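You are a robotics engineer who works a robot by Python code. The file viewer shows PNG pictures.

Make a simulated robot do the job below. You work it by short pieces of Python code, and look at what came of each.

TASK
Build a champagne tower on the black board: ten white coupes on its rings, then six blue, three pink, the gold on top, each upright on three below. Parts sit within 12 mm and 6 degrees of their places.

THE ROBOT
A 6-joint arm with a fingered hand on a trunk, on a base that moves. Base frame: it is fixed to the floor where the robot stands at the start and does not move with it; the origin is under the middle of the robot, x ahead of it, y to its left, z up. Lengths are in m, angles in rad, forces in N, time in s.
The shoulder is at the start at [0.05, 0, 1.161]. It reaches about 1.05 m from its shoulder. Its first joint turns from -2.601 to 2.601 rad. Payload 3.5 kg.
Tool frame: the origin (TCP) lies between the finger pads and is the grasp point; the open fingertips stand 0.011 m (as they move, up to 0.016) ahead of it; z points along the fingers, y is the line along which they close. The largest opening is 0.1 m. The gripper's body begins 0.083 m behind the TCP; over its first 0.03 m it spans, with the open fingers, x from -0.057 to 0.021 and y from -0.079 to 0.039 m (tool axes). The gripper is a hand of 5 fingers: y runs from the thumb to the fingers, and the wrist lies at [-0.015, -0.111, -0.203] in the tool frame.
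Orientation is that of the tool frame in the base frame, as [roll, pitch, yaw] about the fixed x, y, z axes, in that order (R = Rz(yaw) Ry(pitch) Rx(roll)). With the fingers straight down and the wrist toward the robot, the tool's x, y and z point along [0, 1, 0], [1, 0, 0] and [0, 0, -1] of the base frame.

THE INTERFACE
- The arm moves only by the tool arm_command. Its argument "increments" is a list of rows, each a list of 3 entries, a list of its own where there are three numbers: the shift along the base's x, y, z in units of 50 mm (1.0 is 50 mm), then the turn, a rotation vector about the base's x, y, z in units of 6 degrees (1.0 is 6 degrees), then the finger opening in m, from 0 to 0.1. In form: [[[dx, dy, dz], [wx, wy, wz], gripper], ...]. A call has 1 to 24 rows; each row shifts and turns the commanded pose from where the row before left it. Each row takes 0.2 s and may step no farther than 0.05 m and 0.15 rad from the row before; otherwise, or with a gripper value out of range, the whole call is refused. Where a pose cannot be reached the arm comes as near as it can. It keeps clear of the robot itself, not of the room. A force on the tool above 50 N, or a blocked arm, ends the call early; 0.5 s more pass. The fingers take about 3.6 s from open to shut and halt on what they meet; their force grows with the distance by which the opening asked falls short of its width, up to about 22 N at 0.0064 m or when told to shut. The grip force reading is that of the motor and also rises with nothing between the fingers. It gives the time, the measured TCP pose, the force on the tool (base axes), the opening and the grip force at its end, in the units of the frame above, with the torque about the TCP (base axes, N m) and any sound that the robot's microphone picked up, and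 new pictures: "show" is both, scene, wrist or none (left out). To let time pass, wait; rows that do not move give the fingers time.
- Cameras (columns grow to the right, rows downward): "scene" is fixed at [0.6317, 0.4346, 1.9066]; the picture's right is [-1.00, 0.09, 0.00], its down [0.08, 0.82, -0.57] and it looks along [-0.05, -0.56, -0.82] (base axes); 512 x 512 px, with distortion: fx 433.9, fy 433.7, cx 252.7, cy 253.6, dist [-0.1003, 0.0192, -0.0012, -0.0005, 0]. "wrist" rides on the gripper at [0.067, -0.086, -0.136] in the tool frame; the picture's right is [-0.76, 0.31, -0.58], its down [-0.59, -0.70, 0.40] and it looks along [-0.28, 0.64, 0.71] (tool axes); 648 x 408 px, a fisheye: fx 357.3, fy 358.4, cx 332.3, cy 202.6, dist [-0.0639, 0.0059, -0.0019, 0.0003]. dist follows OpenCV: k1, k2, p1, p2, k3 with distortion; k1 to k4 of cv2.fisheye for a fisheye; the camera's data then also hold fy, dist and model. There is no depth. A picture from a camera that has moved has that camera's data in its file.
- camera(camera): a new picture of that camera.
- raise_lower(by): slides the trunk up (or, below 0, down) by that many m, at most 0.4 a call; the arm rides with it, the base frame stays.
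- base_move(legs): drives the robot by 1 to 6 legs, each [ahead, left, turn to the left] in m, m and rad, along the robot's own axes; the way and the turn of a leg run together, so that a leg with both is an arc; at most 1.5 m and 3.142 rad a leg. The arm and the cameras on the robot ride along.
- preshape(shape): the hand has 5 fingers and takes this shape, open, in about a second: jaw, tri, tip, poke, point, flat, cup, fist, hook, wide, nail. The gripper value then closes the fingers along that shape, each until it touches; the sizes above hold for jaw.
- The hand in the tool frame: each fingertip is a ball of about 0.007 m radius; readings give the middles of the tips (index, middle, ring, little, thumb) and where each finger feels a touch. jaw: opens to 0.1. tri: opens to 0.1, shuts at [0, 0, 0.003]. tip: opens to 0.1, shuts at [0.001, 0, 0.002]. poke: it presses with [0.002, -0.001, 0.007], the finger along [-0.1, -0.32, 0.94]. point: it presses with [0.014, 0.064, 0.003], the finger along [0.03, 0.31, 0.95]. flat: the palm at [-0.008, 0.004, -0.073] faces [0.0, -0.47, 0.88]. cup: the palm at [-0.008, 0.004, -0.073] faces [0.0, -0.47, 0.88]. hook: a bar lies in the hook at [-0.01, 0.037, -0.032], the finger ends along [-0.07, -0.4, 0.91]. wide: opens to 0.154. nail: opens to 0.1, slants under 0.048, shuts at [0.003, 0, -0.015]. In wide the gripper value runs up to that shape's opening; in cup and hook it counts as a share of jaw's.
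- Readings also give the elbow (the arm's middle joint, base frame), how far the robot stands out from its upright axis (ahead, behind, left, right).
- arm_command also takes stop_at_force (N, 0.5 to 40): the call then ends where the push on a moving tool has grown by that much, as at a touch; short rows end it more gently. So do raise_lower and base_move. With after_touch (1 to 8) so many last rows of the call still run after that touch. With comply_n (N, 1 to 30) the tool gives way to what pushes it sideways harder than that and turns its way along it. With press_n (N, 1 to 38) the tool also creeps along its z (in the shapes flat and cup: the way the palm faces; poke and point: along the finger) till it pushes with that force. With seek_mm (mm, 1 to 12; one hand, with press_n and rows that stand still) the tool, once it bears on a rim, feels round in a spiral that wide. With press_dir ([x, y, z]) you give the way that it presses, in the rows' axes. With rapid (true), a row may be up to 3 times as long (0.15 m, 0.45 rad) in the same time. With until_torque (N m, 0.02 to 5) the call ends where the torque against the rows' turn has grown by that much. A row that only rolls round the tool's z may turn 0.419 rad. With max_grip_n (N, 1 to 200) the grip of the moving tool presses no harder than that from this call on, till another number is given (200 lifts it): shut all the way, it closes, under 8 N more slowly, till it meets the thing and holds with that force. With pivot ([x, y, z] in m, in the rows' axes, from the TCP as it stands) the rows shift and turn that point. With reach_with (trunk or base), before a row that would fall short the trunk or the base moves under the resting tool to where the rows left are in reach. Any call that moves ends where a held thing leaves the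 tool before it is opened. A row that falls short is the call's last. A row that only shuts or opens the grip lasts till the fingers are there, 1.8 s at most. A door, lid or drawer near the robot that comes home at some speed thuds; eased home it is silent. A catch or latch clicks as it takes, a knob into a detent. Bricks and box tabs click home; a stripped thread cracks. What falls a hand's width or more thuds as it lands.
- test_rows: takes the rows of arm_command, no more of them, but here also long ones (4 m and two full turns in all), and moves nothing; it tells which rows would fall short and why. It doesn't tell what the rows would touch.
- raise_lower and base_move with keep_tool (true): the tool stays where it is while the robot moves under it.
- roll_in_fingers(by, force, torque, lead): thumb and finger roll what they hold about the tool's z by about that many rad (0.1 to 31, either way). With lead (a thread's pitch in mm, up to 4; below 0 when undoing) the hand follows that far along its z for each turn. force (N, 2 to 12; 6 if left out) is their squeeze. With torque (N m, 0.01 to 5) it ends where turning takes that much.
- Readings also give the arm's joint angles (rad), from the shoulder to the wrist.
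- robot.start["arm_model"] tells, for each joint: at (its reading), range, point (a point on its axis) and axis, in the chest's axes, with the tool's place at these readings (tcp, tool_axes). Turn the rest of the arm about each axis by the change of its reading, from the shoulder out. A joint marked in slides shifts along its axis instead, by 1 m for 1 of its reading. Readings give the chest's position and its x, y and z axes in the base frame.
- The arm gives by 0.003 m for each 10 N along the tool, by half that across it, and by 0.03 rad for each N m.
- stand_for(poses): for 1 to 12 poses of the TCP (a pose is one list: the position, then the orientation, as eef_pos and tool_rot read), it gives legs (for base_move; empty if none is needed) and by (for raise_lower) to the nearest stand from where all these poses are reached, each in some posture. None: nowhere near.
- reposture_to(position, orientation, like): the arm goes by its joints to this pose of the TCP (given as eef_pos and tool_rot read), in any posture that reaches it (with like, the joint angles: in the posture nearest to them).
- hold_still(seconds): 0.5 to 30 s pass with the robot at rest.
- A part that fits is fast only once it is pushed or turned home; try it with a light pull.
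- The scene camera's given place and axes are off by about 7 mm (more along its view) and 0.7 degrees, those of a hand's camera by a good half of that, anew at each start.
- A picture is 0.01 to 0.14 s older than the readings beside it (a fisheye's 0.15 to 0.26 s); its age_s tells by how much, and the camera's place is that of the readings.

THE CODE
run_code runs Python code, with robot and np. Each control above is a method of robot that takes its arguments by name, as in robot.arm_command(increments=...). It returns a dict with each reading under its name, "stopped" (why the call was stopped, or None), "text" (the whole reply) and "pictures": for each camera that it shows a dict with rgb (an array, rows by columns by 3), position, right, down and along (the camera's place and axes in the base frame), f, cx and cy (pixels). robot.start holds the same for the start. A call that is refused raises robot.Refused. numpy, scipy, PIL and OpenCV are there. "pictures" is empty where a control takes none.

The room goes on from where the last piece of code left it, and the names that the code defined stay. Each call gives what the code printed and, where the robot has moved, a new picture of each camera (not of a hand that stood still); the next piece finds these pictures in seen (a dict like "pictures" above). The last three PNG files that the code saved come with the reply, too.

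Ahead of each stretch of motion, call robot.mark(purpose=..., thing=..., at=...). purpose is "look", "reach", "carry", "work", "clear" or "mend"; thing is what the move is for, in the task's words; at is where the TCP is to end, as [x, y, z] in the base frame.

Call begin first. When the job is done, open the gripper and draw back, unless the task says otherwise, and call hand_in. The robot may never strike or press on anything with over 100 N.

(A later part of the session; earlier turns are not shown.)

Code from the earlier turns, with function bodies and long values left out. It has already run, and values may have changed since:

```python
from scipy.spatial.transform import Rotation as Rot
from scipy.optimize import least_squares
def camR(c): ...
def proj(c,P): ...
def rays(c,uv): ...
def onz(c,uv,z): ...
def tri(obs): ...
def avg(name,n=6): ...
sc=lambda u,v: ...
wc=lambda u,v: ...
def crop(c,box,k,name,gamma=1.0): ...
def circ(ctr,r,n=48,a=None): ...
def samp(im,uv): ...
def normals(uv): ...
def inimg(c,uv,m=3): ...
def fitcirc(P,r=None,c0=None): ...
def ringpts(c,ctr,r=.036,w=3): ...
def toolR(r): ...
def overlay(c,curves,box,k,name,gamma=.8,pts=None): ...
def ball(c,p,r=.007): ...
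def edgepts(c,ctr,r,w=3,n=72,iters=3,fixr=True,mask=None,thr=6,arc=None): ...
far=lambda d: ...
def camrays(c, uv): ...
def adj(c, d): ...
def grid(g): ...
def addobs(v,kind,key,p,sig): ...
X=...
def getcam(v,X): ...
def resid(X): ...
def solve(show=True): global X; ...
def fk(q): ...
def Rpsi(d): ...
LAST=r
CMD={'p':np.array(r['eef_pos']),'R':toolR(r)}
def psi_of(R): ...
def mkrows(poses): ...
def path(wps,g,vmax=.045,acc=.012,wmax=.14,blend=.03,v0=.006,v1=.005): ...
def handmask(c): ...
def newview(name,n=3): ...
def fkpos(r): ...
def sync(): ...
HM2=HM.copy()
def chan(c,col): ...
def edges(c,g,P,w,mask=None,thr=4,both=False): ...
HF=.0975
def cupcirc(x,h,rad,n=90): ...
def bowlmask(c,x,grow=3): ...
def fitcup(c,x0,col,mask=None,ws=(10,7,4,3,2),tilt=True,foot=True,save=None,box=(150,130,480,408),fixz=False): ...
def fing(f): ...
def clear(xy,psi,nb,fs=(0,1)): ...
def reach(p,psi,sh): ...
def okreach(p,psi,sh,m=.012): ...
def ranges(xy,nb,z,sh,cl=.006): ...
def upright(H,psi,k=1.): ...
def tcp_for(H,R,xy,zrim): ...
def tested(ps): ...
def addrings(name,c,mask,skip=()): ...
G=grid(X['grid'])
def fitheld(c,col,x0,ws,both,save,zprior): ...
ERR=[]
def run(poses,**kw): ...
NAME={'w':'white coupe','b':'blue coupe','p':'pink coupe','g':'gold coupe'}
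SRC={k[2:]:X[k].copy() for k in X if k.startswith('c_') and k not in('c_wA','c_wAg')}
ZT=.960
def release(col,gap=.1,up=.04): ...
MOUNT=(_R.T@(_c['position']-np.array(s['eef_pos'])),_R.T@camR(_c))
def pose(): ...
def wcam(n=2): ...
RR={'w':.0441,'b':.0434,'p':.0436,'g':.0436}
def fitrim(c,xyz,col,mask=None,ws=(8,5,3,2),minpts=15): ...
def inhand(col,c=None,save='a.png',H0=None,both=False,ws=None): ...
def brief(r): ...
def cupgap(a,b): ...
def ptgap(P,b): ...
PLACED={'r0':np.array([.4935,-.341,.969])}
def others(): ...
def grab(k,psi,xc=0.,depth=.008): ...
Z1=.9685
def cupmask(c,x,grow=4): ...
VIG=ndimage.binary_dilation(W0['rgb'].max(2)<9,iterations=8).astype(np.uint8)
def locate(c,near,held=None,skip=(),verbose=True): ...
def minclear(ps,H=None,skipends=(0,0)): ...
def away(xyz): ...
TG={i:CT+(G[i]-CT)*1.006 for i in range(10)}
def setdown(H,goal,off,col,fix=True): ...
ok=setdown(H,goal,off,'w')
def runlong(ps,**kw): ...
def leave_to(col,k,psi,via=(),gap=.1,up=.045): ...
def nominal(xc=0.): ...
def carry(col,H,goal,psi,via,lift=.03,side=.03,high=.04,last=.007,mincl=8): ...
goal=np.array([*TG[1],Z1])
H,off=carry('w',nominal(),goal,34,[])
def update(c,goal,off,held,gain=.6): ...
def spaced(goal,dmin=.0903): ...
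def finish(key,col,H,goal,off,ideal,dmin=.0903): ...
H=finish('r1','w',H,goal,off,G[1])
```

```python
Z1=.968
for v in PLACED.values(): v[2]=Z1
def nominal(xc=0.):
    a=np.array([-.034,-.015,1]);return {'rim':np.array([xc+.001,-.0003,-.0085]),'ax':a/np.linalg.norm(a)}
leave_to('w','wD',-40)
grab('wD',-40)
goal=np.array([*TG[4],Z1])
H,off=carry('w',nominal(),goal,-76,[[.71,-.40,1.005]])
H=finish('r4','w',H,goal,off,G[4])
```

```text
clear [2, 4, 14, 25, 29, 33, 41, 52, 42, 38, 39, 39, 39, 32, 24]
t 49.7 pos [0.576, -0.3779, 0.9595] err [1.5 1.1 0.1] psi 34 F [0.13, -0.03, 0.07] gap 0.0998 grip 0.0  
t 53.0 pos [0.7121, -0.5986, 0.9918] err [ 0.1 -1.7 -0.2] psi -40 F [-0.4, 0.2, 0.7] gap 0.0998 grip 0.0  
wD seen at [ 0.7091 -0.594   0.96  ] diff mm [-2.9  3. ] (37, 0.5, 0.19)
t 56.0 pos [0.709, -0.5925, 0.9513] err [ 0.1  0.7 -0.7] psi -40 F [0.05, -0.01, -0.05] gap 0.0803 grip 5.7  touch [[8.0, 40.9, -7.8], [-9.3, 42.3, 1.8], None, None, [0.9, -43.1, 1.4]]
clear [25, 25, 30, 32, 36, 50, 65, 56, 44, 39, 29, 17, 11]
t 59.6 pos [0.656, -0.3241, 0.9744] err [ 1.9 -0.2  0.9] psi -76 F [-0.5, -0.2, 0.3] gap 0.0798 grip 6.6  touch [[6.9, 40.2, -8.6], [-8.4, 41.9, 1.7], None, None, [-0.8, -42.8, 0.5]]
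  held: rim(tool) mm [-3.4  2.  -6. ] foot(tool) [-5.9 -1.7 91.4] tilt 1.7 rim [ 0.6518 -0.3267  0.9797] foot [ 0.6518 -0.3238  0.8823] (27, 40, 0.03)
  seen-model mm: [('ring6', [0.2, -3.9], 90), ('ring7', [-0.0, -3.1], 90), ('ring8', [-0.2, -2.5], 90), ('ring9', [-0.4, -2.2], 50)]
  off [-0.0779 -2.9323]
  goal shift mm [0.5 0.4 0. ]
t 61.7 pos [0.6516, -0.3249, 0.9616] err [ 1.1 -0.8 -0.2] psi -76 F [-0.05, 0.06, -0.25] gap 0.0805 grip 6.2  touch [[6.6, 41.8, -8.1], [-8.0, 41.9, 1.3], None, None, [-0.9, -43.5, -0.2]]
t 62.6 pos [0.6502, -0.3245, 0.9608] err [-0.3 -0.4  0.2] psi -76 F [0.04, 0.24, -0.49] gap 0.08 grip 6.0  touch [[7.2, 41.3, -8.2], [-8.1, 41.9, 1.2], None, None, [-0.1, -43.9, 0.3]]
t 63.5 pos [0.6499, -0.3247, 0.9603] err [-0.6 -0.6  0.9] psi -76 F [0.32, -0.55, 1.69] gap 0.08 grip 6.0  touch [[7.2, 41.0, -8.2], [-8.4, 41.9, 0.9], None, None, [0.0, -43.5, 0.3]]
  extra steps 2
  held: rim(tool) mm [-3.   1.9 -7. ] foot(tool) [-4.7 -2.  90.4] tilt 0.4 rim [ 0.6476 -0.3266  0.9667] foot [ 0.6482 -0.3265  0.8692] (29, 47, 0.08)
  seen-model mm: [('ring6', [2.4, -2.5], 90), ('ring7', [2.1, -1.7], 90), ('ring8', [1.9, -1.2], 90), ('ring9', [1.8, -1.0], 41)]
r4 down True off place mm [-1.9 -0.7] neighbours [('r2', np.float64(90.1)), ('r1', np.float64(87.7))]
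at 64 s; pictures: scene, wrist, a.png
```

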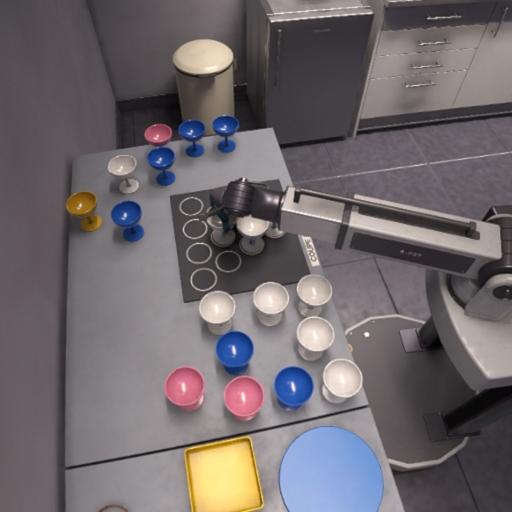

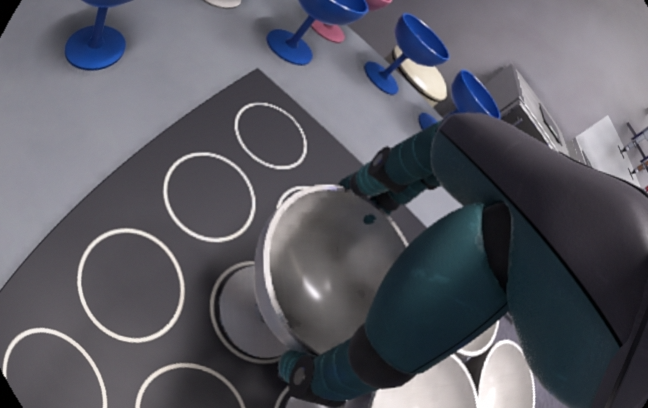

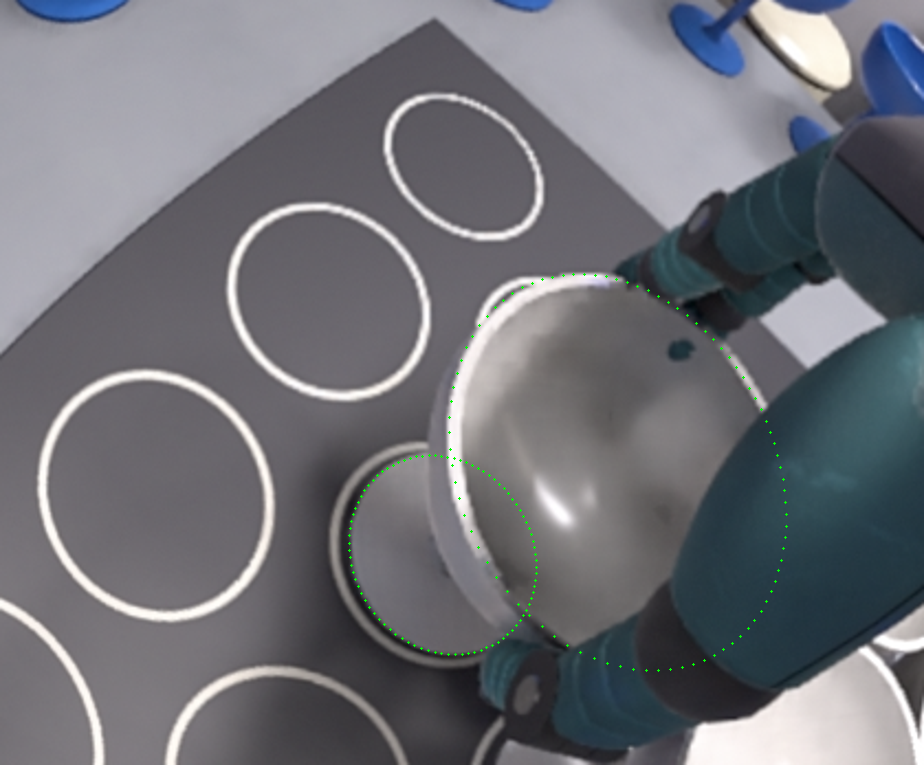

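```python
PLACED['r4'][:2]=G[4]+[-.0005,.0003]
def inhand(col,c=None,save='a.png',H0=None,both=False,ws=None):
    c=wcam() if c is None else c;p,R=pose();rim,a=H0['rim'],H0['ax'];ws=ws or(5,3,2,2)
    x=np.r_[p+R@rim,np.cross([0,0,-1],R@a)[:2]];g=chan(c,col);yc=np.array(LAST['fingertips'])[4,1]+.0490;t=LAST.get('touch')
    zc=t[0][2]-.001 if t and t[0] else None
    om=HM2.copy()
    for b in others():
        if np.linalg.norm(b-x[:3])<.16 and b[2]>x[2]-.08: om|=bowlmask(c,np.r_[b,0,0],4)
    for w in ws:
        p1,n1,o1=edges(c,g,cupcirc(x,0,RR[col]),min(w,8),HM2);p2,n2,o2=edges(c,g,cupcirc(x,HF,.032),w,om|bowlmask(c,x,4),both=both);fs=max(.5,w/4)
        def e(y): return np.r_[((proj(c,cupcirc(y,0,RR[col]))-p1)*n1).sum(1)[o1],((proj(c,cupcirc(y,HF,.032))-p2)*n2).sum(1)[o2]]
        def f(y):
            u=e(y)/fs;tl=R.T@(y[:3]-p)
            return np.r_[np.sign(u)*np.sqrt(np.log1p(u*u))*.3,(tl[1]-yc)/.0005,0 if zc is None else (tl[2]-zc)/.0008,(y[3:]-np.cross([0,0,-1],R@a)[:2])/.04]
        x=least_squares(f,x,x_scale=[.001,.001,.001,.01,.01]).x
    if save: overlay(c,[cupcirc(x,0,RR[col]),cupcirc(x,HF,.032)],(60,60,480,408),2.2,save)
    ax=Rot.from_rotvec([x[3],x[4],0]).apply([0,0,-1]);q=(int(o1.sum()),int(o2.sum()),round(float(np.median(abs(e(x)))),2))
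    H={'rim':R.T@(x[:3]-p),'ax':R.T@ax,'x':x,'q':q,'footw':x[:3]+ax*HF,'tilt':np.degrees(np.hypot(x[3],x[4])),'cam':c};H['foot']=H['rim']+H['ax']*HF
    print('  held: rim(tool) mm',np.round(H['rim']*1e3,1),'foot(tool)',np.round(H['foot']*1e3,1),'tilt %.1f'%H['tilt'],'rim',x[:3],'foot',H['footw'],q);return H
H=inhand('w',H0=H,save=None)
leave_to('w','wJ',-35)
grab('wJ',-35,xc=.001)
goal=np.array([*TG[5],Z1]);print([(p,round(float(clear(goal[:2],p,[v[:2] for v in PLACED.values()]))*1e3,1)) for p in range(-45,5,5)])
H,off=carry('w',nominal(),goal,-20,[])
H=finish('r5','w',H,goal,off,G[5])
```

```text
held: rim(tool) mm [-3.2  1.2 -9.1] foot(tool) [-4.4 -2.4 88.4] tilt 0.7 rim [ 0.6472 -0.3259  0.9688] foot [ 0.6484 -0.3259  0.8713] (30, 46, 0.34)
clear [6, 6, 12, 25, 28, 29, 51, 40, 39, 40, 32, 24]
t 65.2 pos [0.6503, -0.3252, 0.9589] err [-0.2 -1.1 -0.5] psi -76 F [0.17, -0.15, 0.51] gap 0.0996 grip 0.1  
t 68.2 pos [0.6726, -0.0453, 0.9908] err [-0.6  0.9 -1.2] psi -35 F [-0.5, 0.9, 0.3] gap 0.0996 grip 0.0  
wJ seen at [ 0.6753 -0.0468  0.96  ] diff mm [ 2.1 -0.6] (64, 0.33, -0.3)
t 71.1 pos [0.675, -0.0492, 0.9508] err [ 0.3 -1.4 -1.4] psi -35 F [-0.18, 0.04, -0.16] gap 0.0766 grip 6.3  touch [[8.4, 41.4, -8.2], [-8.7, 42.4, -0.7], None, None, [-1.2, -42.4, 0.2]]
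Traceback (most recent call last):
  File "code26", line 23, in <module>
    grab('wJ',-35,xc=.001)
    ~~~~^^^^^^^^^^^^^^^^^^
  File "code20", line 50, in grab
    t=r.get('touch');assert t and t[0] and t[1] and t[4] and .078<r['finger_gap']<.087
                            ^^^^^^^^^^^^^^^^^^^^^^^^^^^^^^^^^^^^^^^^^^^^^^^^^^^^^^^^^^
AssertionError
at 71 s; pictures: scene, wrist
```

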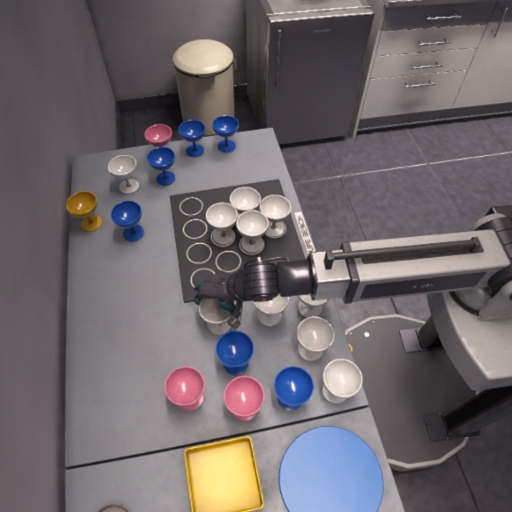

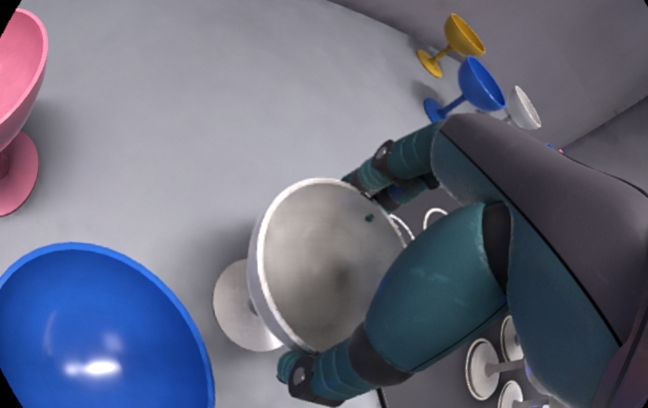

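```python
print(LAST['fingertips'])
def grab(k,psi,xc=.001,depth=.008):
    col=k[0];c=wcam();x,q=fitrim(c,[*SRC[k],ZT],col,ws=(10,7,5,3,2));d=x[:2]-SRC[k];print(k,'seen at',x,'diff mm',np.round(d*1e3,1),q)
    overlay(c,[circ(x,RR[col],90)],(150,150,420,408),2.5,'b.png')
    assert np.linalg.norm(d)<.008 and q[0]>30 and q[1]<1.0
    R=Rpsi(psi);tg=x-[0,0,depth]-R@[xc,.0003,0]+(CMD['p']-pose()[0])*[1,1,.5]
    robot.mark(purpose='reach',thing=NAME[col],at=tg.tolist())
    r=run(tested(path([(tg+[0,0,.026],R),(tg,R)],.1,vmax=.014,acc=.005,blend=.006,v1=.003)+[(tg,R,.1),(tg,R,0.)]));del SRC[k]
    t=r.get('touch');assert t and t[0] and t[1] and t[4] and .08<t[0][1]-t[4][1]<.09
    return r
H=inhand('w',H0={'rim':np.array([.001,0,-.009]),'ax':np.array([0,0,1.])},both=True,save=None);assert H['tilt']<2.5
goal=np.array([*TG[5],Z1]);print([(p,round(float(clear(goal[:2],p,[v[:2] for v in PLACED.values()]))*1e3,1)) for p in range(-45,5,5)])
H,off=carry('w',nominal(),goal,-20,[])
H=finish('r5','w',H,goal,off,G[5])
```

```text
[[0.0091, 0.0506, 0.0005], [-0.0079, 0.0463, 0.0042], [-0.0229, -0.0183, -0.0471], [-0.0315, -0.0179, -0.0562], [0.0003, -0.0491, 0.0026]]
  held: rim(tool) mm [ 1.1 -0.1 -9.9] foot(tool) [ 1.4 -0.4 87.6] tilt 0.2 rim [ 0.6754 -0.0473  0.9616] foot [ 0.6752 -0.047   0.8641] (45, 50, 0.18)
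[(-45, -2.0), (-40, 3.0), (-35, 7.9), (-30, 12.3), (-25, 16.8), (-20, 21.3), (-15, 20.2), (-10, 14.9), (-5, 9.7), (0, 4.5)]
clear [32, 33, 38, 43, 41, 45, 63, 44, 28, 17, 12]
t 73.7 pos [0.6402, -0.2295, 0.9728] err [-0.6 -0.9 -0.7] psi -20 F [-0.5, 0.0, 0.2] gap 0.083 grip 5.8  touch [[7.6, 41.9, -8.1], [-7.8, 41.7, 0.2], None, None, [-1.0, -44.1, 0.2]]
  held: rim(tool) mm [ 1.4 -0.3 -9.6] foot(tool) [-3.3 -1.7 87.8] tilt 0.9 rim [ 0.6406 -0.2278  0.9828] foot [ 0.6399 -0.2292  0.8854] (45, 42, 0.17)
  seen-model mm: [('ring9', [-0.3, -1.2], 86)]
  off [-0.257  -1.1703]
  goal shift mm [-0.   0.1  0. ]
t 75.5 pos [0.6368, -0.237, 0.9595] err [-1.1 -1.1  1. ] psi -20 F [0.68, -0.86, 1.47] gap 0.0826 grip 5.5  touch [[6.9, 42.7, -8.3], [-7.9, 42.3, 0.1], None, None, [-1.4, -43.0, 0.7]]
  extra steps 0
  held: rim(tool) mm [ 1.1  1.3 -9.2] foot(tool) [-3.5 -1.4 88.2] tilt 0.6 rim [ 0.6388 -0.236   0.9681] foot [ 0.6379 -0.2356  0.8706] (35, 45, 0.19)
  seen-model mm: [('ring9', [1.3, 0.3], 90)]
r5 down True off place mm [-0.9 -1.4] neighbours [('r2', np.float64(90.4)), ('r4', np.float64(88.3))]
at 76 s; pictures: scene, wrist, a.png
```

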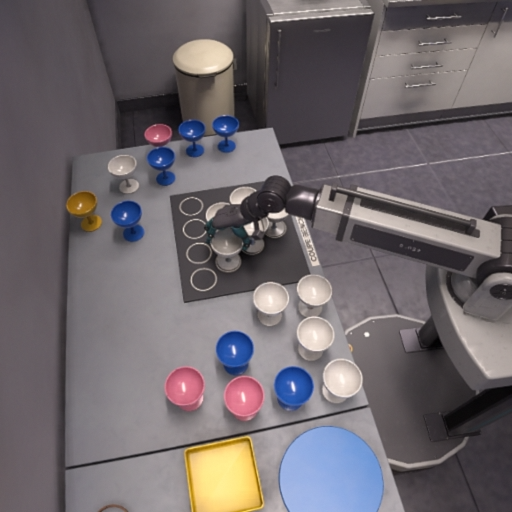

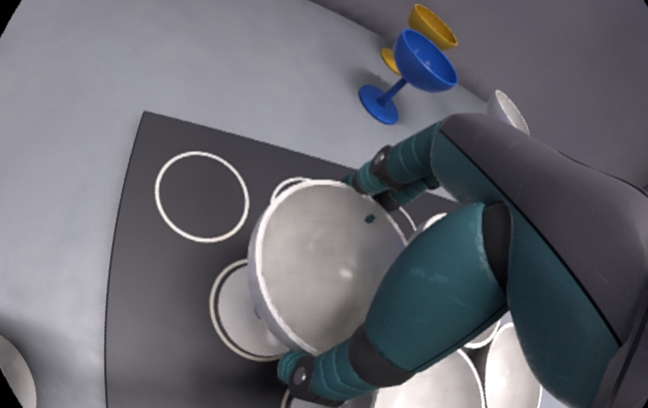

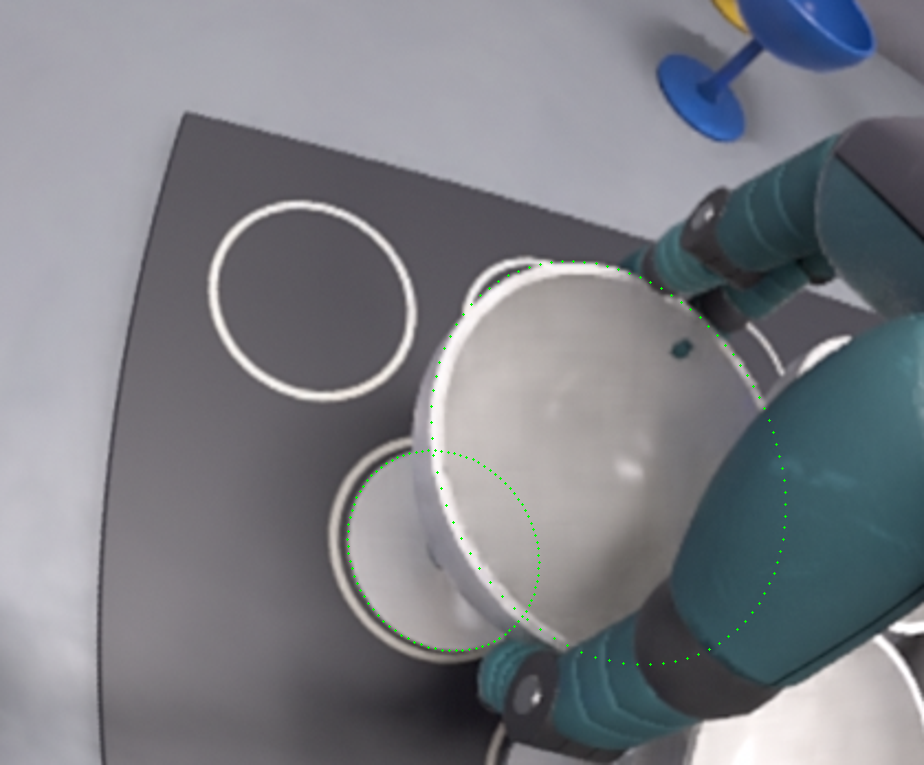

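```python
import time
def wcam(n=2):
    time.sleep(.4)
    c=avg('wrist',n);p,R=pose();c['position']=p+R@MOUNT[0];c['right'],c['down'],c['along']=(R@MOUNT[1]).T;return adj(c,X['dW'])
print('mean err',np.mean(ERR,0)*1e3)
p,R=CMD['p'].copy(),CMD['R']
ps=tested(path([(p+[0,0,.05],R),([.91,-.13,1.05],Rpsi(10))],.1,v0=.002,acc=.009,blend=.02));print(minclear(ps))
robot.mark(purpose='clear',thing='white coupe',at=(p+[0,0,.05]).tolist())
run([(p,R,.1)])
robot.mark(purpose='reach',thing='white coupe',at=[*SRC['wF'],.952])
r0=run(ps)
r=robot.base_move(legs=[[.022,-.43,0]]);LAST=r;print(r['text']);print(r0['chest position'],r0['joint angles'])
```

```text
mean err [ 0.3706 -0.2565  0.0072]
[5, 5, 12, 26, 34, 41, 59, 92, 99, 99, 99, 99]
t 77.2 pos [0.6367, -0.2367, 0.959] err [-1.2 -0.8  0.5] psi -20 F [0.14, -0.26, 0.25] gap 0.0999 grip 0.0  
t 80.6 pos [0.9105, -0.1289, 1.0495] err [ 0.5  1.1 -0.5] psi 10 F [-0.3, 0.4, 0.1] gap 0.0999 grip 0.0  
time_s: 83.3
eef_pos: [0.9333, -0.5537, 1.0492]
tool_rot: [3.141, 0.001, 1.746]
ft_force: [-0.5, -0.9, -0.2]
ft_torque: [0.02, -0.02, 0.01]
finger_gap: 0.0999
grip_force: 0.0
shape: tri
fingertips: [[0.0092, 0.0554, 0.0002], [-0.0087, 0.057, 0.0045], [-0.0244, -0.0165, -0.0413], [-0.0335, -0.0164, -0.0496], [-0.0006, -0.0587, 0.0032]]
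joint angles: [0.213, 1.689, 0.0, 0.297, 0.26, -1.094, -0.436]
elbow: [0.7297, -0.5662, 1.2428]
trunk travel left (down, up): [-0.656, 0.054]
robot x, y, heading: [0.0244, -0.4265, 0.006]
stands out: [0.983, 0.31, 0.31, 0.31]
chest position: [0.0229, -0.4272, 1.1601]
chest axes: [[1.0, 0.0014, 0.0002], [-0.0014, 1.0, -0.0008], [-0.0002, 0.0008, 1.0]]
[-0.0009, 0.0007, 1.1609] [0.213, 1.689, 0.0, 0.297, 0.26, -1.094, -0.436]
at 83 s; pictures: scene, wrist
```

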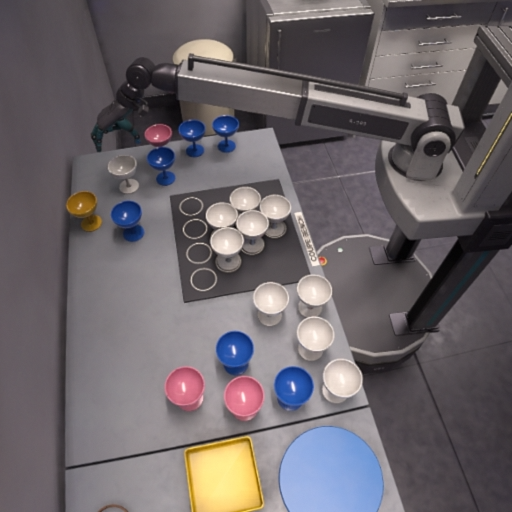

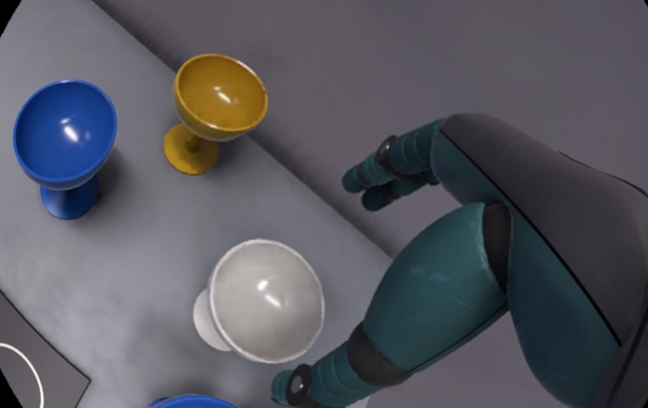

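```python
CMD['p']=np.array([.9332,-.555,1.0497]);CMD['R']=Rpsi(10.1);ERR.clear()
SH=np.array(r['chest position'])+[.0516,0,0]
c=wcam()
for k in('wF','bI','g'):
    x,q=fitrim(c,[*SRC[k],ZT],k[0]);print(k,x,np.round((x[:2]-SRC[k])*1e3,1),q)
S2=adj(avg('scene'),X['dS'])
for k,v in PLACED.items():
    x,q=fitrim(S2,v,'w',np.zeros((512,512)),ws=(1.5,1.5,1));print(k,np.round((x[:2]-G[int(k[1])])*1e3,1),np.round((v[:2]-G[int(k[1])])*1e3,1),q)
u=lambda d:np.array([np.cos(np.radians(d)),np.sin(np.radians(d))])
TG[3]=G[3]+.0025*u(255);TG[8]=G[8]+.0025*u(60)
goal=np.array([*TG[3],Z1]);print([(p,round(float(clear(goal[:2],p,[v[:2] for v in PLACED.values()]))*1e3,1),np.round(reach(goal-[0,0,.009],p,SH),3).tolist()) for p in range(25,55,5)])
print(reach([*SRC['wF'],.952],10,SH))
```

```text
wF [ 0.9425 -0.559   0.96  ] [-0.8  1.5] (79, 0.34, -0.34)
bI [ 0.9154 -0.365   0.96  ] [-0.6  1.3] (70, 0.59, -0.59)
g [ 1.0503 -0.4161  0.96  ] [-0.9  0.6] (86, 0.88, -0.76)
r0 [-0.3 -0.3] [1.  0.5] (81, 0.3, -0.3)
r2 [-2.6 -1.6] [-2.  -0.7] (78, 0.23, -0.22)
r1 [ 0.4 -3.3] [ 1.1 -1. ] (86, 0.17, -0.15)
r4 [-1.1 -2.7] [-0.5  0.3] (80, 0.23, -0.21)
r5 [-0.8 -1.3] [-0.9 -1.4] (83, 0.33, -0.33)
[(25, 16.5, [0.491, 59.166]), (30, 21.3, [0.497, 61.404]), (35, 21.0, [0.504, 63.876]), (40, 16.2, [0.512, 66.529]), (45, 11.4, [0.52, 69.32]), (50, 6.8, [0.529, 72.208])]
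(np.float64(0.7801789232099499), np.float64(55.94097521625091))
at 83 s; pictures: none, as the robot has not moved
```

```python
robot.mark(purpose='reach',thing='white coupe',at=[*SRC['wF'],.952])
grab('wF',10)
goal=np.array([*TG[3],Z1])
H,off=carry('w',nominal(),goal,35,[[.895,-.495,1.06],[.78,-.475,1.05]],lift=.05)
H=finish('r3','w',H,goal,off,G[3])
```

```text
wF seen at [ 0.9425 -0.5591  0.96  ] diff mm [-0.8  1.5] (79, 0.36, -0.36)
t 86.9 pos [0.9408, -0.5607, 0.9514] err [-1.5 -0.2 -0.7] psi 10 F [0.05, 0.14, -0.19] gap 0.0809 grip 5.6  touch [[8.1, 40.2, -7.7], [-8.1, 41.6, 0.9], None, None, [-1.1, -44.0, 0.3]]
clear [15, 19, 24, 36, 36, 33, 26, 24, 31, 53, 70, 49, 29, 17, 11]
t 90.4 pos [0.6637, -0.423, 0.9732] err [ 1.9 -1.  -0.3] psi 35 F [0.3, 0.0, 0.6] gap 0.0799 grip 6.1  touch [[7.1, 39.7, -7.6], [-8.0, 42.3, 0.7], None, None, [-1.2, -44.0, 0.1]]
  held: rim(tool) mm [-2.5  0.6 -8.3] foot(tool) [-6.1 -3.  89. ] tilt 1.3 rim [ 0.6645 -0.4244  0.9816] foot [ 0.6629 -0.4261  0.8842] (29, 35, 0.37)
  seen-model mm: [('r2', [-0.1, -0.7], 71), ('r1', [-1.8, -1.8], 83), ('r4', [-1.6, -2.6], 89)]
  off [-1.4736 -1.9998]
  goal shift mm [ 1.  -0.5  0. ]
t 92.2 pos [0.6533, -0.4168, 0.9598] err [-0.6 -0.8 -0. ] psi 35 F [-0.03, 0.01, 0.08] gap 0.0802 grip 6.3  touch [[7.1, 40.4, -6.5], [-8.5, 41.8, 1.2], None, None, [-1.0, -43.8, 0.2]]
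t 93.1 pos [0.6534, -0.416, 0.9595] err [-0.5 -0.   0.9] psi 35 F [0.54, 0.01, 1.86] gap 0.0807 grip 5.8  touch [[7.1, 40.0, -7.2], [-7.4, 42.0, 2.1], None, None, [-2.0, -44.1, 0.1]]
  extra steps 1
  held: rim(tool) mm [-3.   0.5 -8.1] foot(tool) [-7.  -2.4 89.2] tilt 0.5 rim [ 0.6558 -0.4186  0.967 ] foot [ 0.6565 -0.4181  0.8695] (38, 8, 0.28)
  seen-model mm: [('r2', [-0.3, -1.9], 76), ('r1', [-0.7, -2.0], 74), ('r4', [-0.7, -2.4], 90)]
r3 down True off place mm [-0.8 -2.5] neighbours [('r1', np.float64(89.1)), ('r4', np.float64(92.4))]
at 93 s; pictures: scene, wrist, b.png, a.png
```

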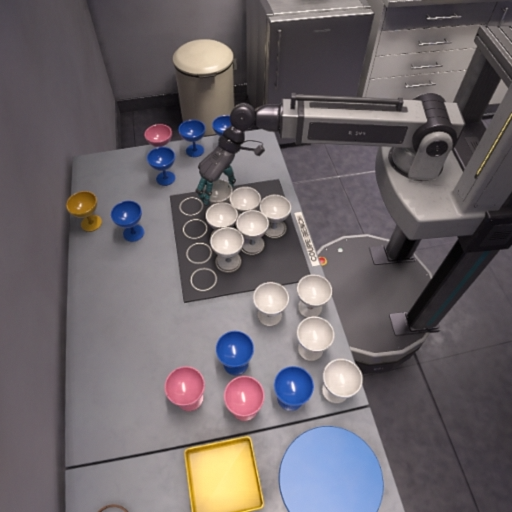

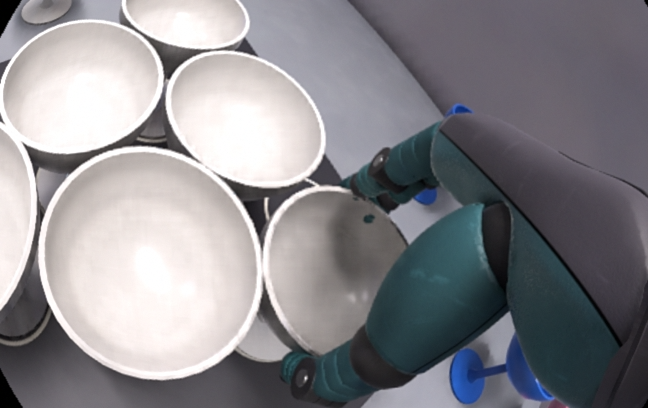

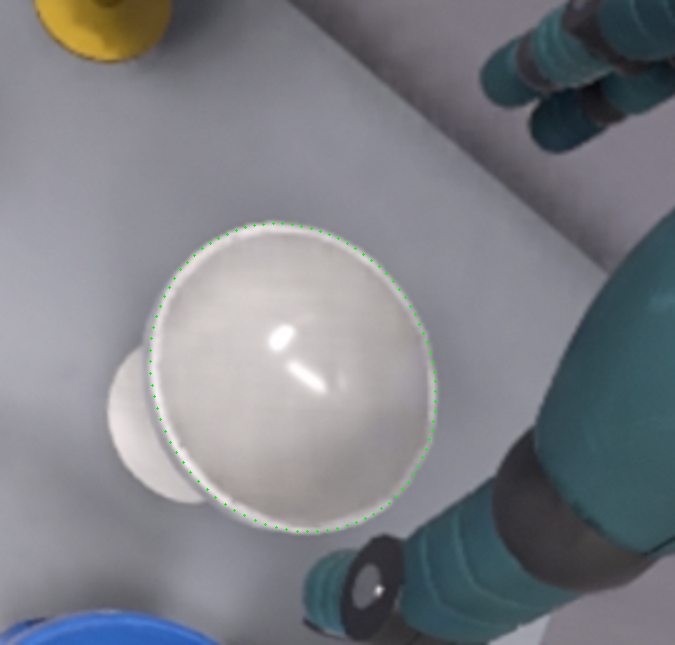

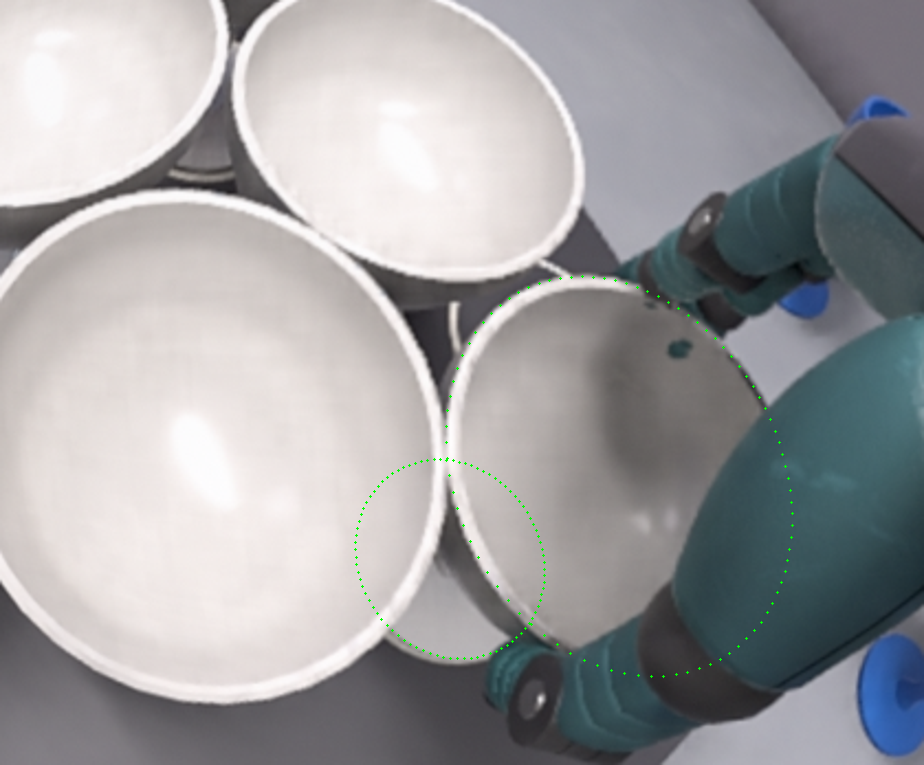

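```python
for k in('r1','r3','r4'): PLACED[k][:2]+=[-.0006,-.0017]
PLACED['r2'][:2]+=[-.0003,-.001]
ZD=np.array([0,0,.0005])
leave_to('w','wK',88)
S2=adj(avg('scene'),X['dS'])
for k,v in PLACED.items():
    x,q=fitrim(S2,v,'w',np.zeros((512,512)),ws=(1.5,1.5,1))
    if x is not None: print(k,np.round((x[:2]-G[int(k[1])])*1e3,1),np.round((v[:2]-G[int(k[1])])*1e3,1),q)
grab('wK',88,xc=.002)
goal=np.array([*TG[8],Z1]);print([(p,round(float(clear(goal[:2],p,[v[:2] for v in PLACED.values()]))*1e3,1),np.round(reach(goal-[0,0,.009],p,SH),3).tolist()) for p in range(80,105,5)])
H,off=carry('w',nominal(),goal,92,[[.735,-.135,1.01]])
H=finish('r8','w',H,goal-ZD,off,G[8])
```

```text
clear [4, 4, 10, 21, 23, 24, 25, 27, 28, 30, 39, 40, 38, 31, 24]
t 94.8 pos [0.654, -0.4154, 0.9596] err [0.1 0.6 1. ] psi 35 F [0.42, 0.19, 0.39] gap 0.0999 grip 0.1  
t 99.0 pos [0.5389, -0.0597, 0.9903] err [-0.4 -0.4 -1.7] psi 88 F [-0.1, 0.3, -1.0] gap 0.0999 grip 0.1  
r0 [-0.5 -0.4] [1.  0.5] (33, 0.1, 0.01)
r2 [-1.9 -2. ] [-1.5 -0.9] (53, 0.26, -0.05)
r1 [ 0.9 -3.3] [ 0.3 -2.6] (49, 0.12, -0.04)
r4 [-1.1 -2.2] [-1.2 -1.8] (81, 0.22, -0.16)
r5 [-0.8 -1.4] [-0.9 -1.4] (84, 0.36, -0.36)
r3 [-1.1 -5.3] [-1.4 -4.2] (81, 0.29, -0.28)
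wK seen at [ 0.5414 -0.0597  0.96  ] diff mm [ 2.1 -0.3] (52, 0.43, -0.43)
t 102.0 pos [0.5429, -0.0594, 0.9511] err [-0.6  0.5 -1.2] psi 88 F [0.12, 0.01, 0.13] gap 0.077 grip 6.1  touch [[8.5, 42.4, -7.8], [-8.8, 41.8, 1.1], None, None, [0.4, -44.3, 1.4]]
[(80, 12.8, [0.644, 81.705]), (85, 18.1, [0.654, 84.697]), (90, 23.3, [0.664, 87.673]), (95, 21.8, [0.673, 90.617]), (100, 17.3, [0.683, 93.519])]
clear [28, 30, 36, 52, 55, 43, 42, 48, 55, 40, 36, 36, 29, 18, 12]
t 105.5 pos [0.7296, -0.2673, 0.9734] err [ 0.4  0.  -0.1] psi 92 F [0.2, -0.3, -1.1] gap 0.077 grip 6.0  touch [[8.0, 42.7, -7.9], [-7.0, 41.6, 1.3], None, None, [-0.1, -43.5, 1.0]]
  held: rim(tool) mm [ 3.5 -0.8 -9. ] foot(tool) [ 4.1 -0.7 88.5] tilt 2.4 rim [ 0.7262 -0.2683  0.9825] foot [ 0.7222 -0.267   0.8851] (40, 30, 0.27)
  seen-model mm: [('r2', [-2.3, -0.4], 50), ('r4', [-1.6, -1.8], 44), ('r5', [-1.3, -0.3], 63)]
  off [-1.5406 -0.7974]
  goal shift mm [0. 0. 0.]
t 107.6 pos [0.724, -0.2688, 0.9588] err [ 0.7 -0.1  0.2] psi 92 F [0.48, 0.13, 2.19] gap 0.0823 grip 6.4  touch [[7.8, 42.7, -9.6], [-9.6, 40.8, -0.1], None, None, [1.1, -43.7, -0.4]]
  extra steps 0
  held: rim(tool) mm [ 3.6 -0.3 -9.8] foot(tool) [ 3.7 -0.8 87.7] tilt 0.4 rim [ 0.7199 -0.2692  0.9685] foot [ 0.7205 -0.2695  0.871 ] (41, 15, 0.25)
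  seen-model mm: [('r2', [-0.4, -3.2], 56), ('r4', [-1.0, -2.2], 74), ('r5', [-1.0, -2.8], 83)]
r8 down True off place mm [0.8 4.2] neighbours [('r4', np.float64(95.6)), ('r5', np.float64(89.4))]
at 108 s; pictures: scene, wrist, b.png, a.png
```

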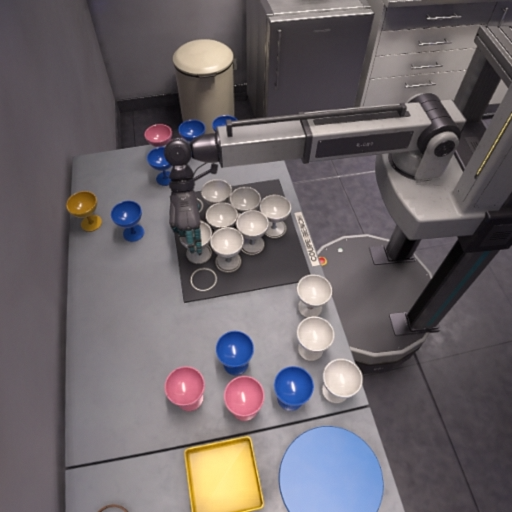

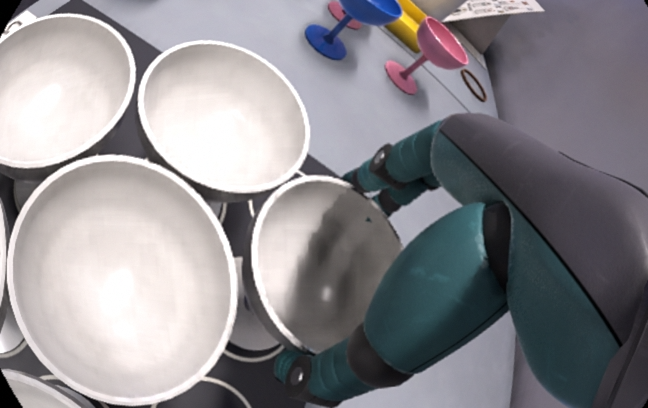

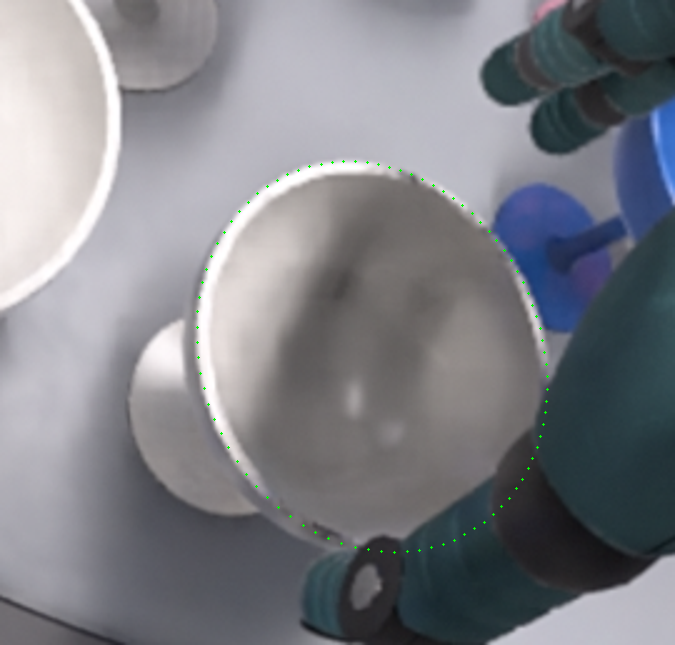

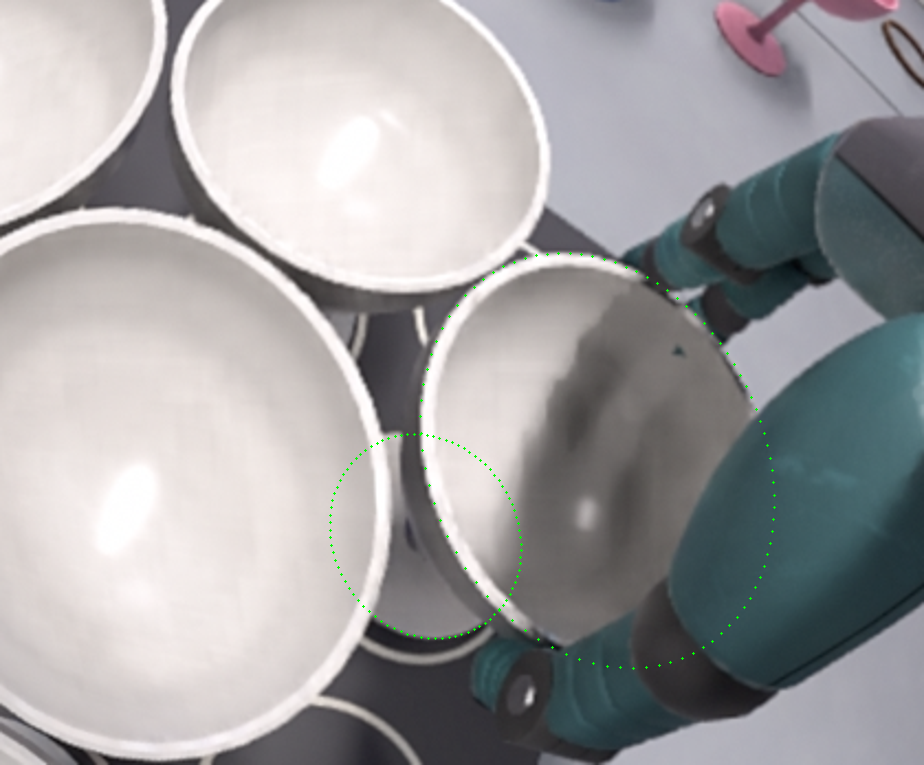

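```python
TG[7]=G[7]+.002*u(-23.5)
nb=[v[:2] for v in PLACED.values()]
for xc in(.005,.007,.009):
    print(xc,[(p,round(float(clear(TG[7]-Rpsi(p)[:2,0]*xc,p,nb))*1e3,1)) for p in range(56,74,2)])
print(ranges(SRC['wM'],[v for k,v in SRC.items() if k!='wM'],.952,SH))
leave_to('w','wM',64)
grab('wM',64,xc=.008)
H=inhand('w',H0={'rim':np.array([.008,0,-.009]),'ax':np.array([0,0,1.])},both=True)
```

```text
0.005 [(56, -5.5), (58, -3.7), (60, -1.8), (62, 0.1), (64, 2.0), (66, 0.5), (68, -1.0), (70, -2.5), (72, -3.8)]
0.007 [(56, -3.9), (58, -2.0), (60, -0.1), (62, 1.8), (64, 3.8), (66, 2.2), (68, 0.6), (70, -0.9), (72, -2.3)]
0.009 [(56, -2.3), (58, -0.4), (60, 1.6), (62, 3.6), (64, 5.6), (66, 3.9), (68, 2.3), (70, 0.7), (72, -0.8)]
[[-42, 32], [56, 146]]
clear [2, 2, 12, 22, 26, 26, 27, 28, 51, 68, 45, 39, 40, 40, 31, 24]
t 109.3 pos [0.7237, -0.2674, 0.9586] err [0.4 1.3 0. ] psi 92 F [-0.01, 0.22, 0.87] gap 0.0999 grip 0.0  
t 112.9 pos [0.4444, 0.0462, 0.9937] err [-1.2 -0.   1.7] psi 64 F [-0.5, 0.0, 0.6] gap 0.0999 grip 0.1  
wM seen at [0.4462 0.0446 0.96  ] diff mm [ 0.6 -1.6] (57, 0.21, 0.19)
t 115.9 pos [0.4522, 0.0407, 0.9532] err [-1.4 -0.2  1.5] psi 64 F [-0.02, 0.2, 0.12] gap 0.0813 grip 6.5  touch [[9.4, 39.7, -7.9], [-8.1, 39.2, 1.5], None, None, [0.1, -46.4, -0.2]]
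  held: rim(tool) mm [ 7.  -1.  -8.8] foot(tool) [ 7.1 -2.8 88.7] tilt 0.9 rim [0.4464 0.0429 0.961 ] foot [0.4455 0.0417 0.8635] (36, 48, 0.27)
at 116 s; pictures: scene, wrist, b.png, a.png
```

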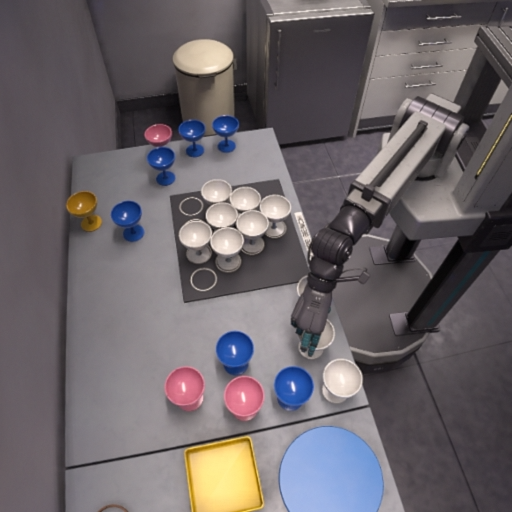

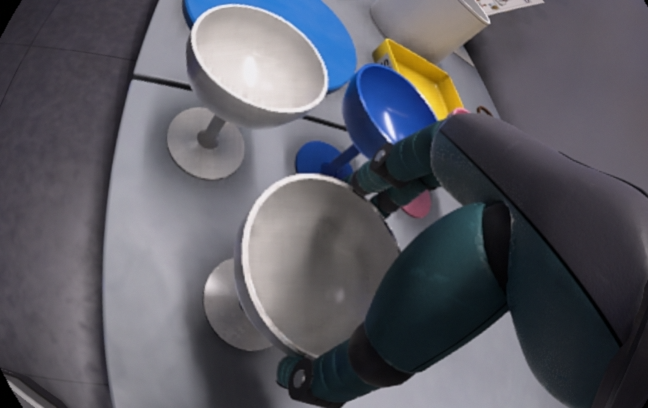

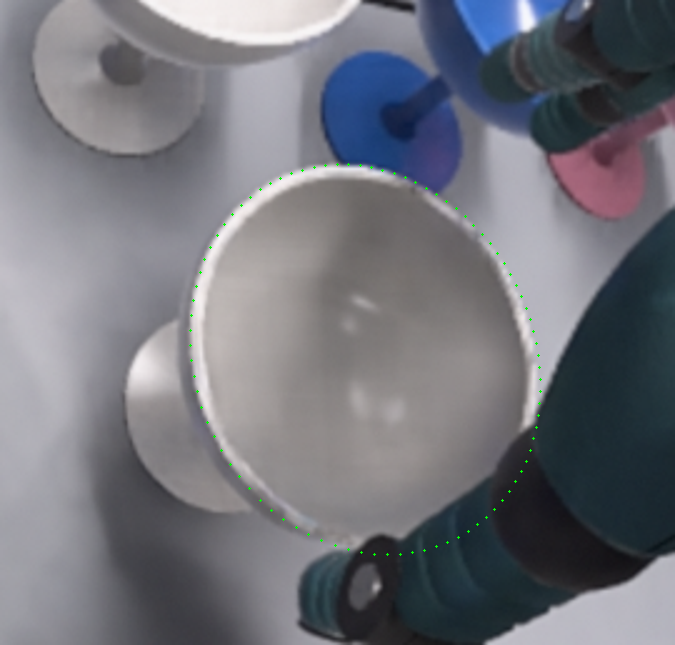

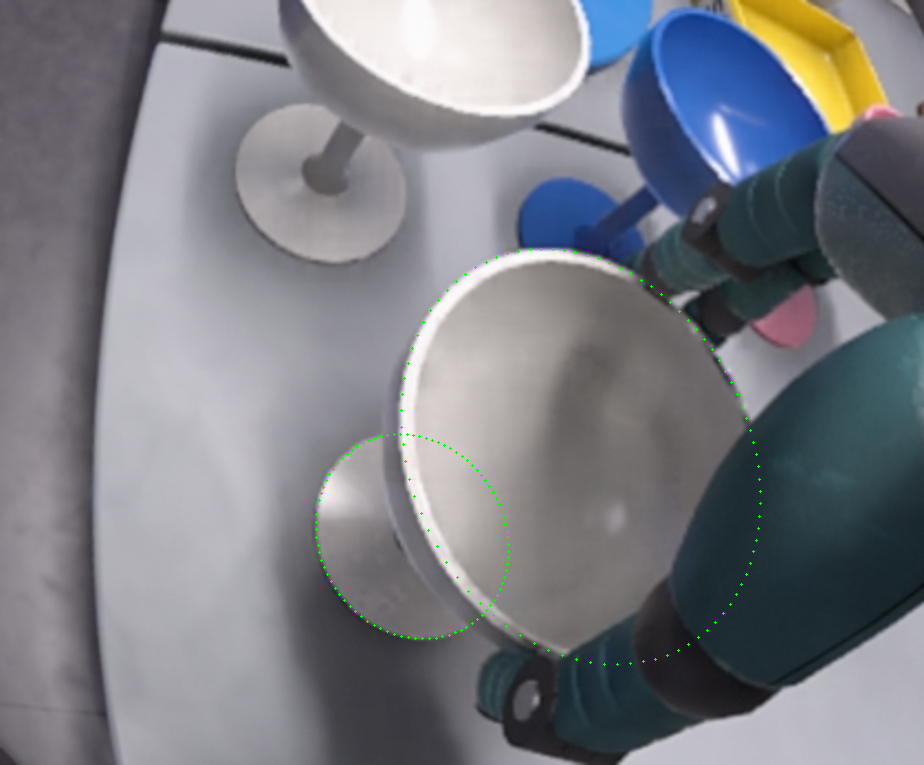

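```python
TG[7]=G[7]+.0028*u(-23.5)
goal=np.array([*TG[7],Z1]);Hn=nominal(.006);Hn['rim'][1]=-.0015;Hn['ax']=np.array([-.022,-.018,1]);Hn['ax']/=np.linalg.norm(Hn['ax'])
H,off=carry('w',Hn,goal,64,[[.57,-.04,1.02],[.79,-.16,1.02],[.835,-.30,1.02]])
update(H['cam'],goal,off,H['x'],gain=.8)
nb=[v[:2] for v in PLACED.values()]
print([(p,round(float(clear(TG[7]-(Rpsi(p)@H['rim'])[:2],p,nb))*1e3,1)) for p in range(58,72,1)],LAST['fingertips'])
```

```text
clear [12, 15, 17, 20, 28, 44, 52, 57, 66, 60, 60, 53, 49, 32, 27, 29, 36, 33, 32, 28, 19, 14]
t 120.6 pos [0.7456, -0.3668, 0.9731] err [-0.4 -1.1 -0.3] psi 64 F [-0.3, 0.8, -0.9] gap 0.0818 grip 5.7  touch [[10.0, 40.2, -8.7], [-7.7, 38.7, 0.5], None, None, [-0.5, -46.1, 0.9]]
  held: rim(tool) mm [ 6.6 -0.6 -9.2] foot(tool) [ 3.3 -5.6 88.2] tilt 2.1 rim [ 0.7397 -0.3639  0.9825] foot [ 0.7395 -0.3676  0.8851] (22, 26, 0.33)
  seen-model mm: [('r4', [-4.1, 0.1], 49), ('r5', [-5.5, -2.2], 64), ('r8', [-5.9, -1.9], 73)]
  off [-5.2239 -1.2748]
[(58, -1.3), (59, -0.3), (60, 0.6), (61, 1.6), (62, 2.5), (63, 3.5), (64, 3.8), (65, 3.0), (66, 2.2), (67, 1.4), (68, 0.6), (69, -0.2), (70, -1.0), (71, -1.7)] [[0.009, 0.0479, 0.0024], [-0.0082, 0.0426, 0.0037], [-0.0242, -0.0199, -0.0547], [-0.0326, -0.017, -0.0622], [-0.0008, -0.0494, 0.0034]]
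at 121 s; pictures: scene, wrist, a.png
```

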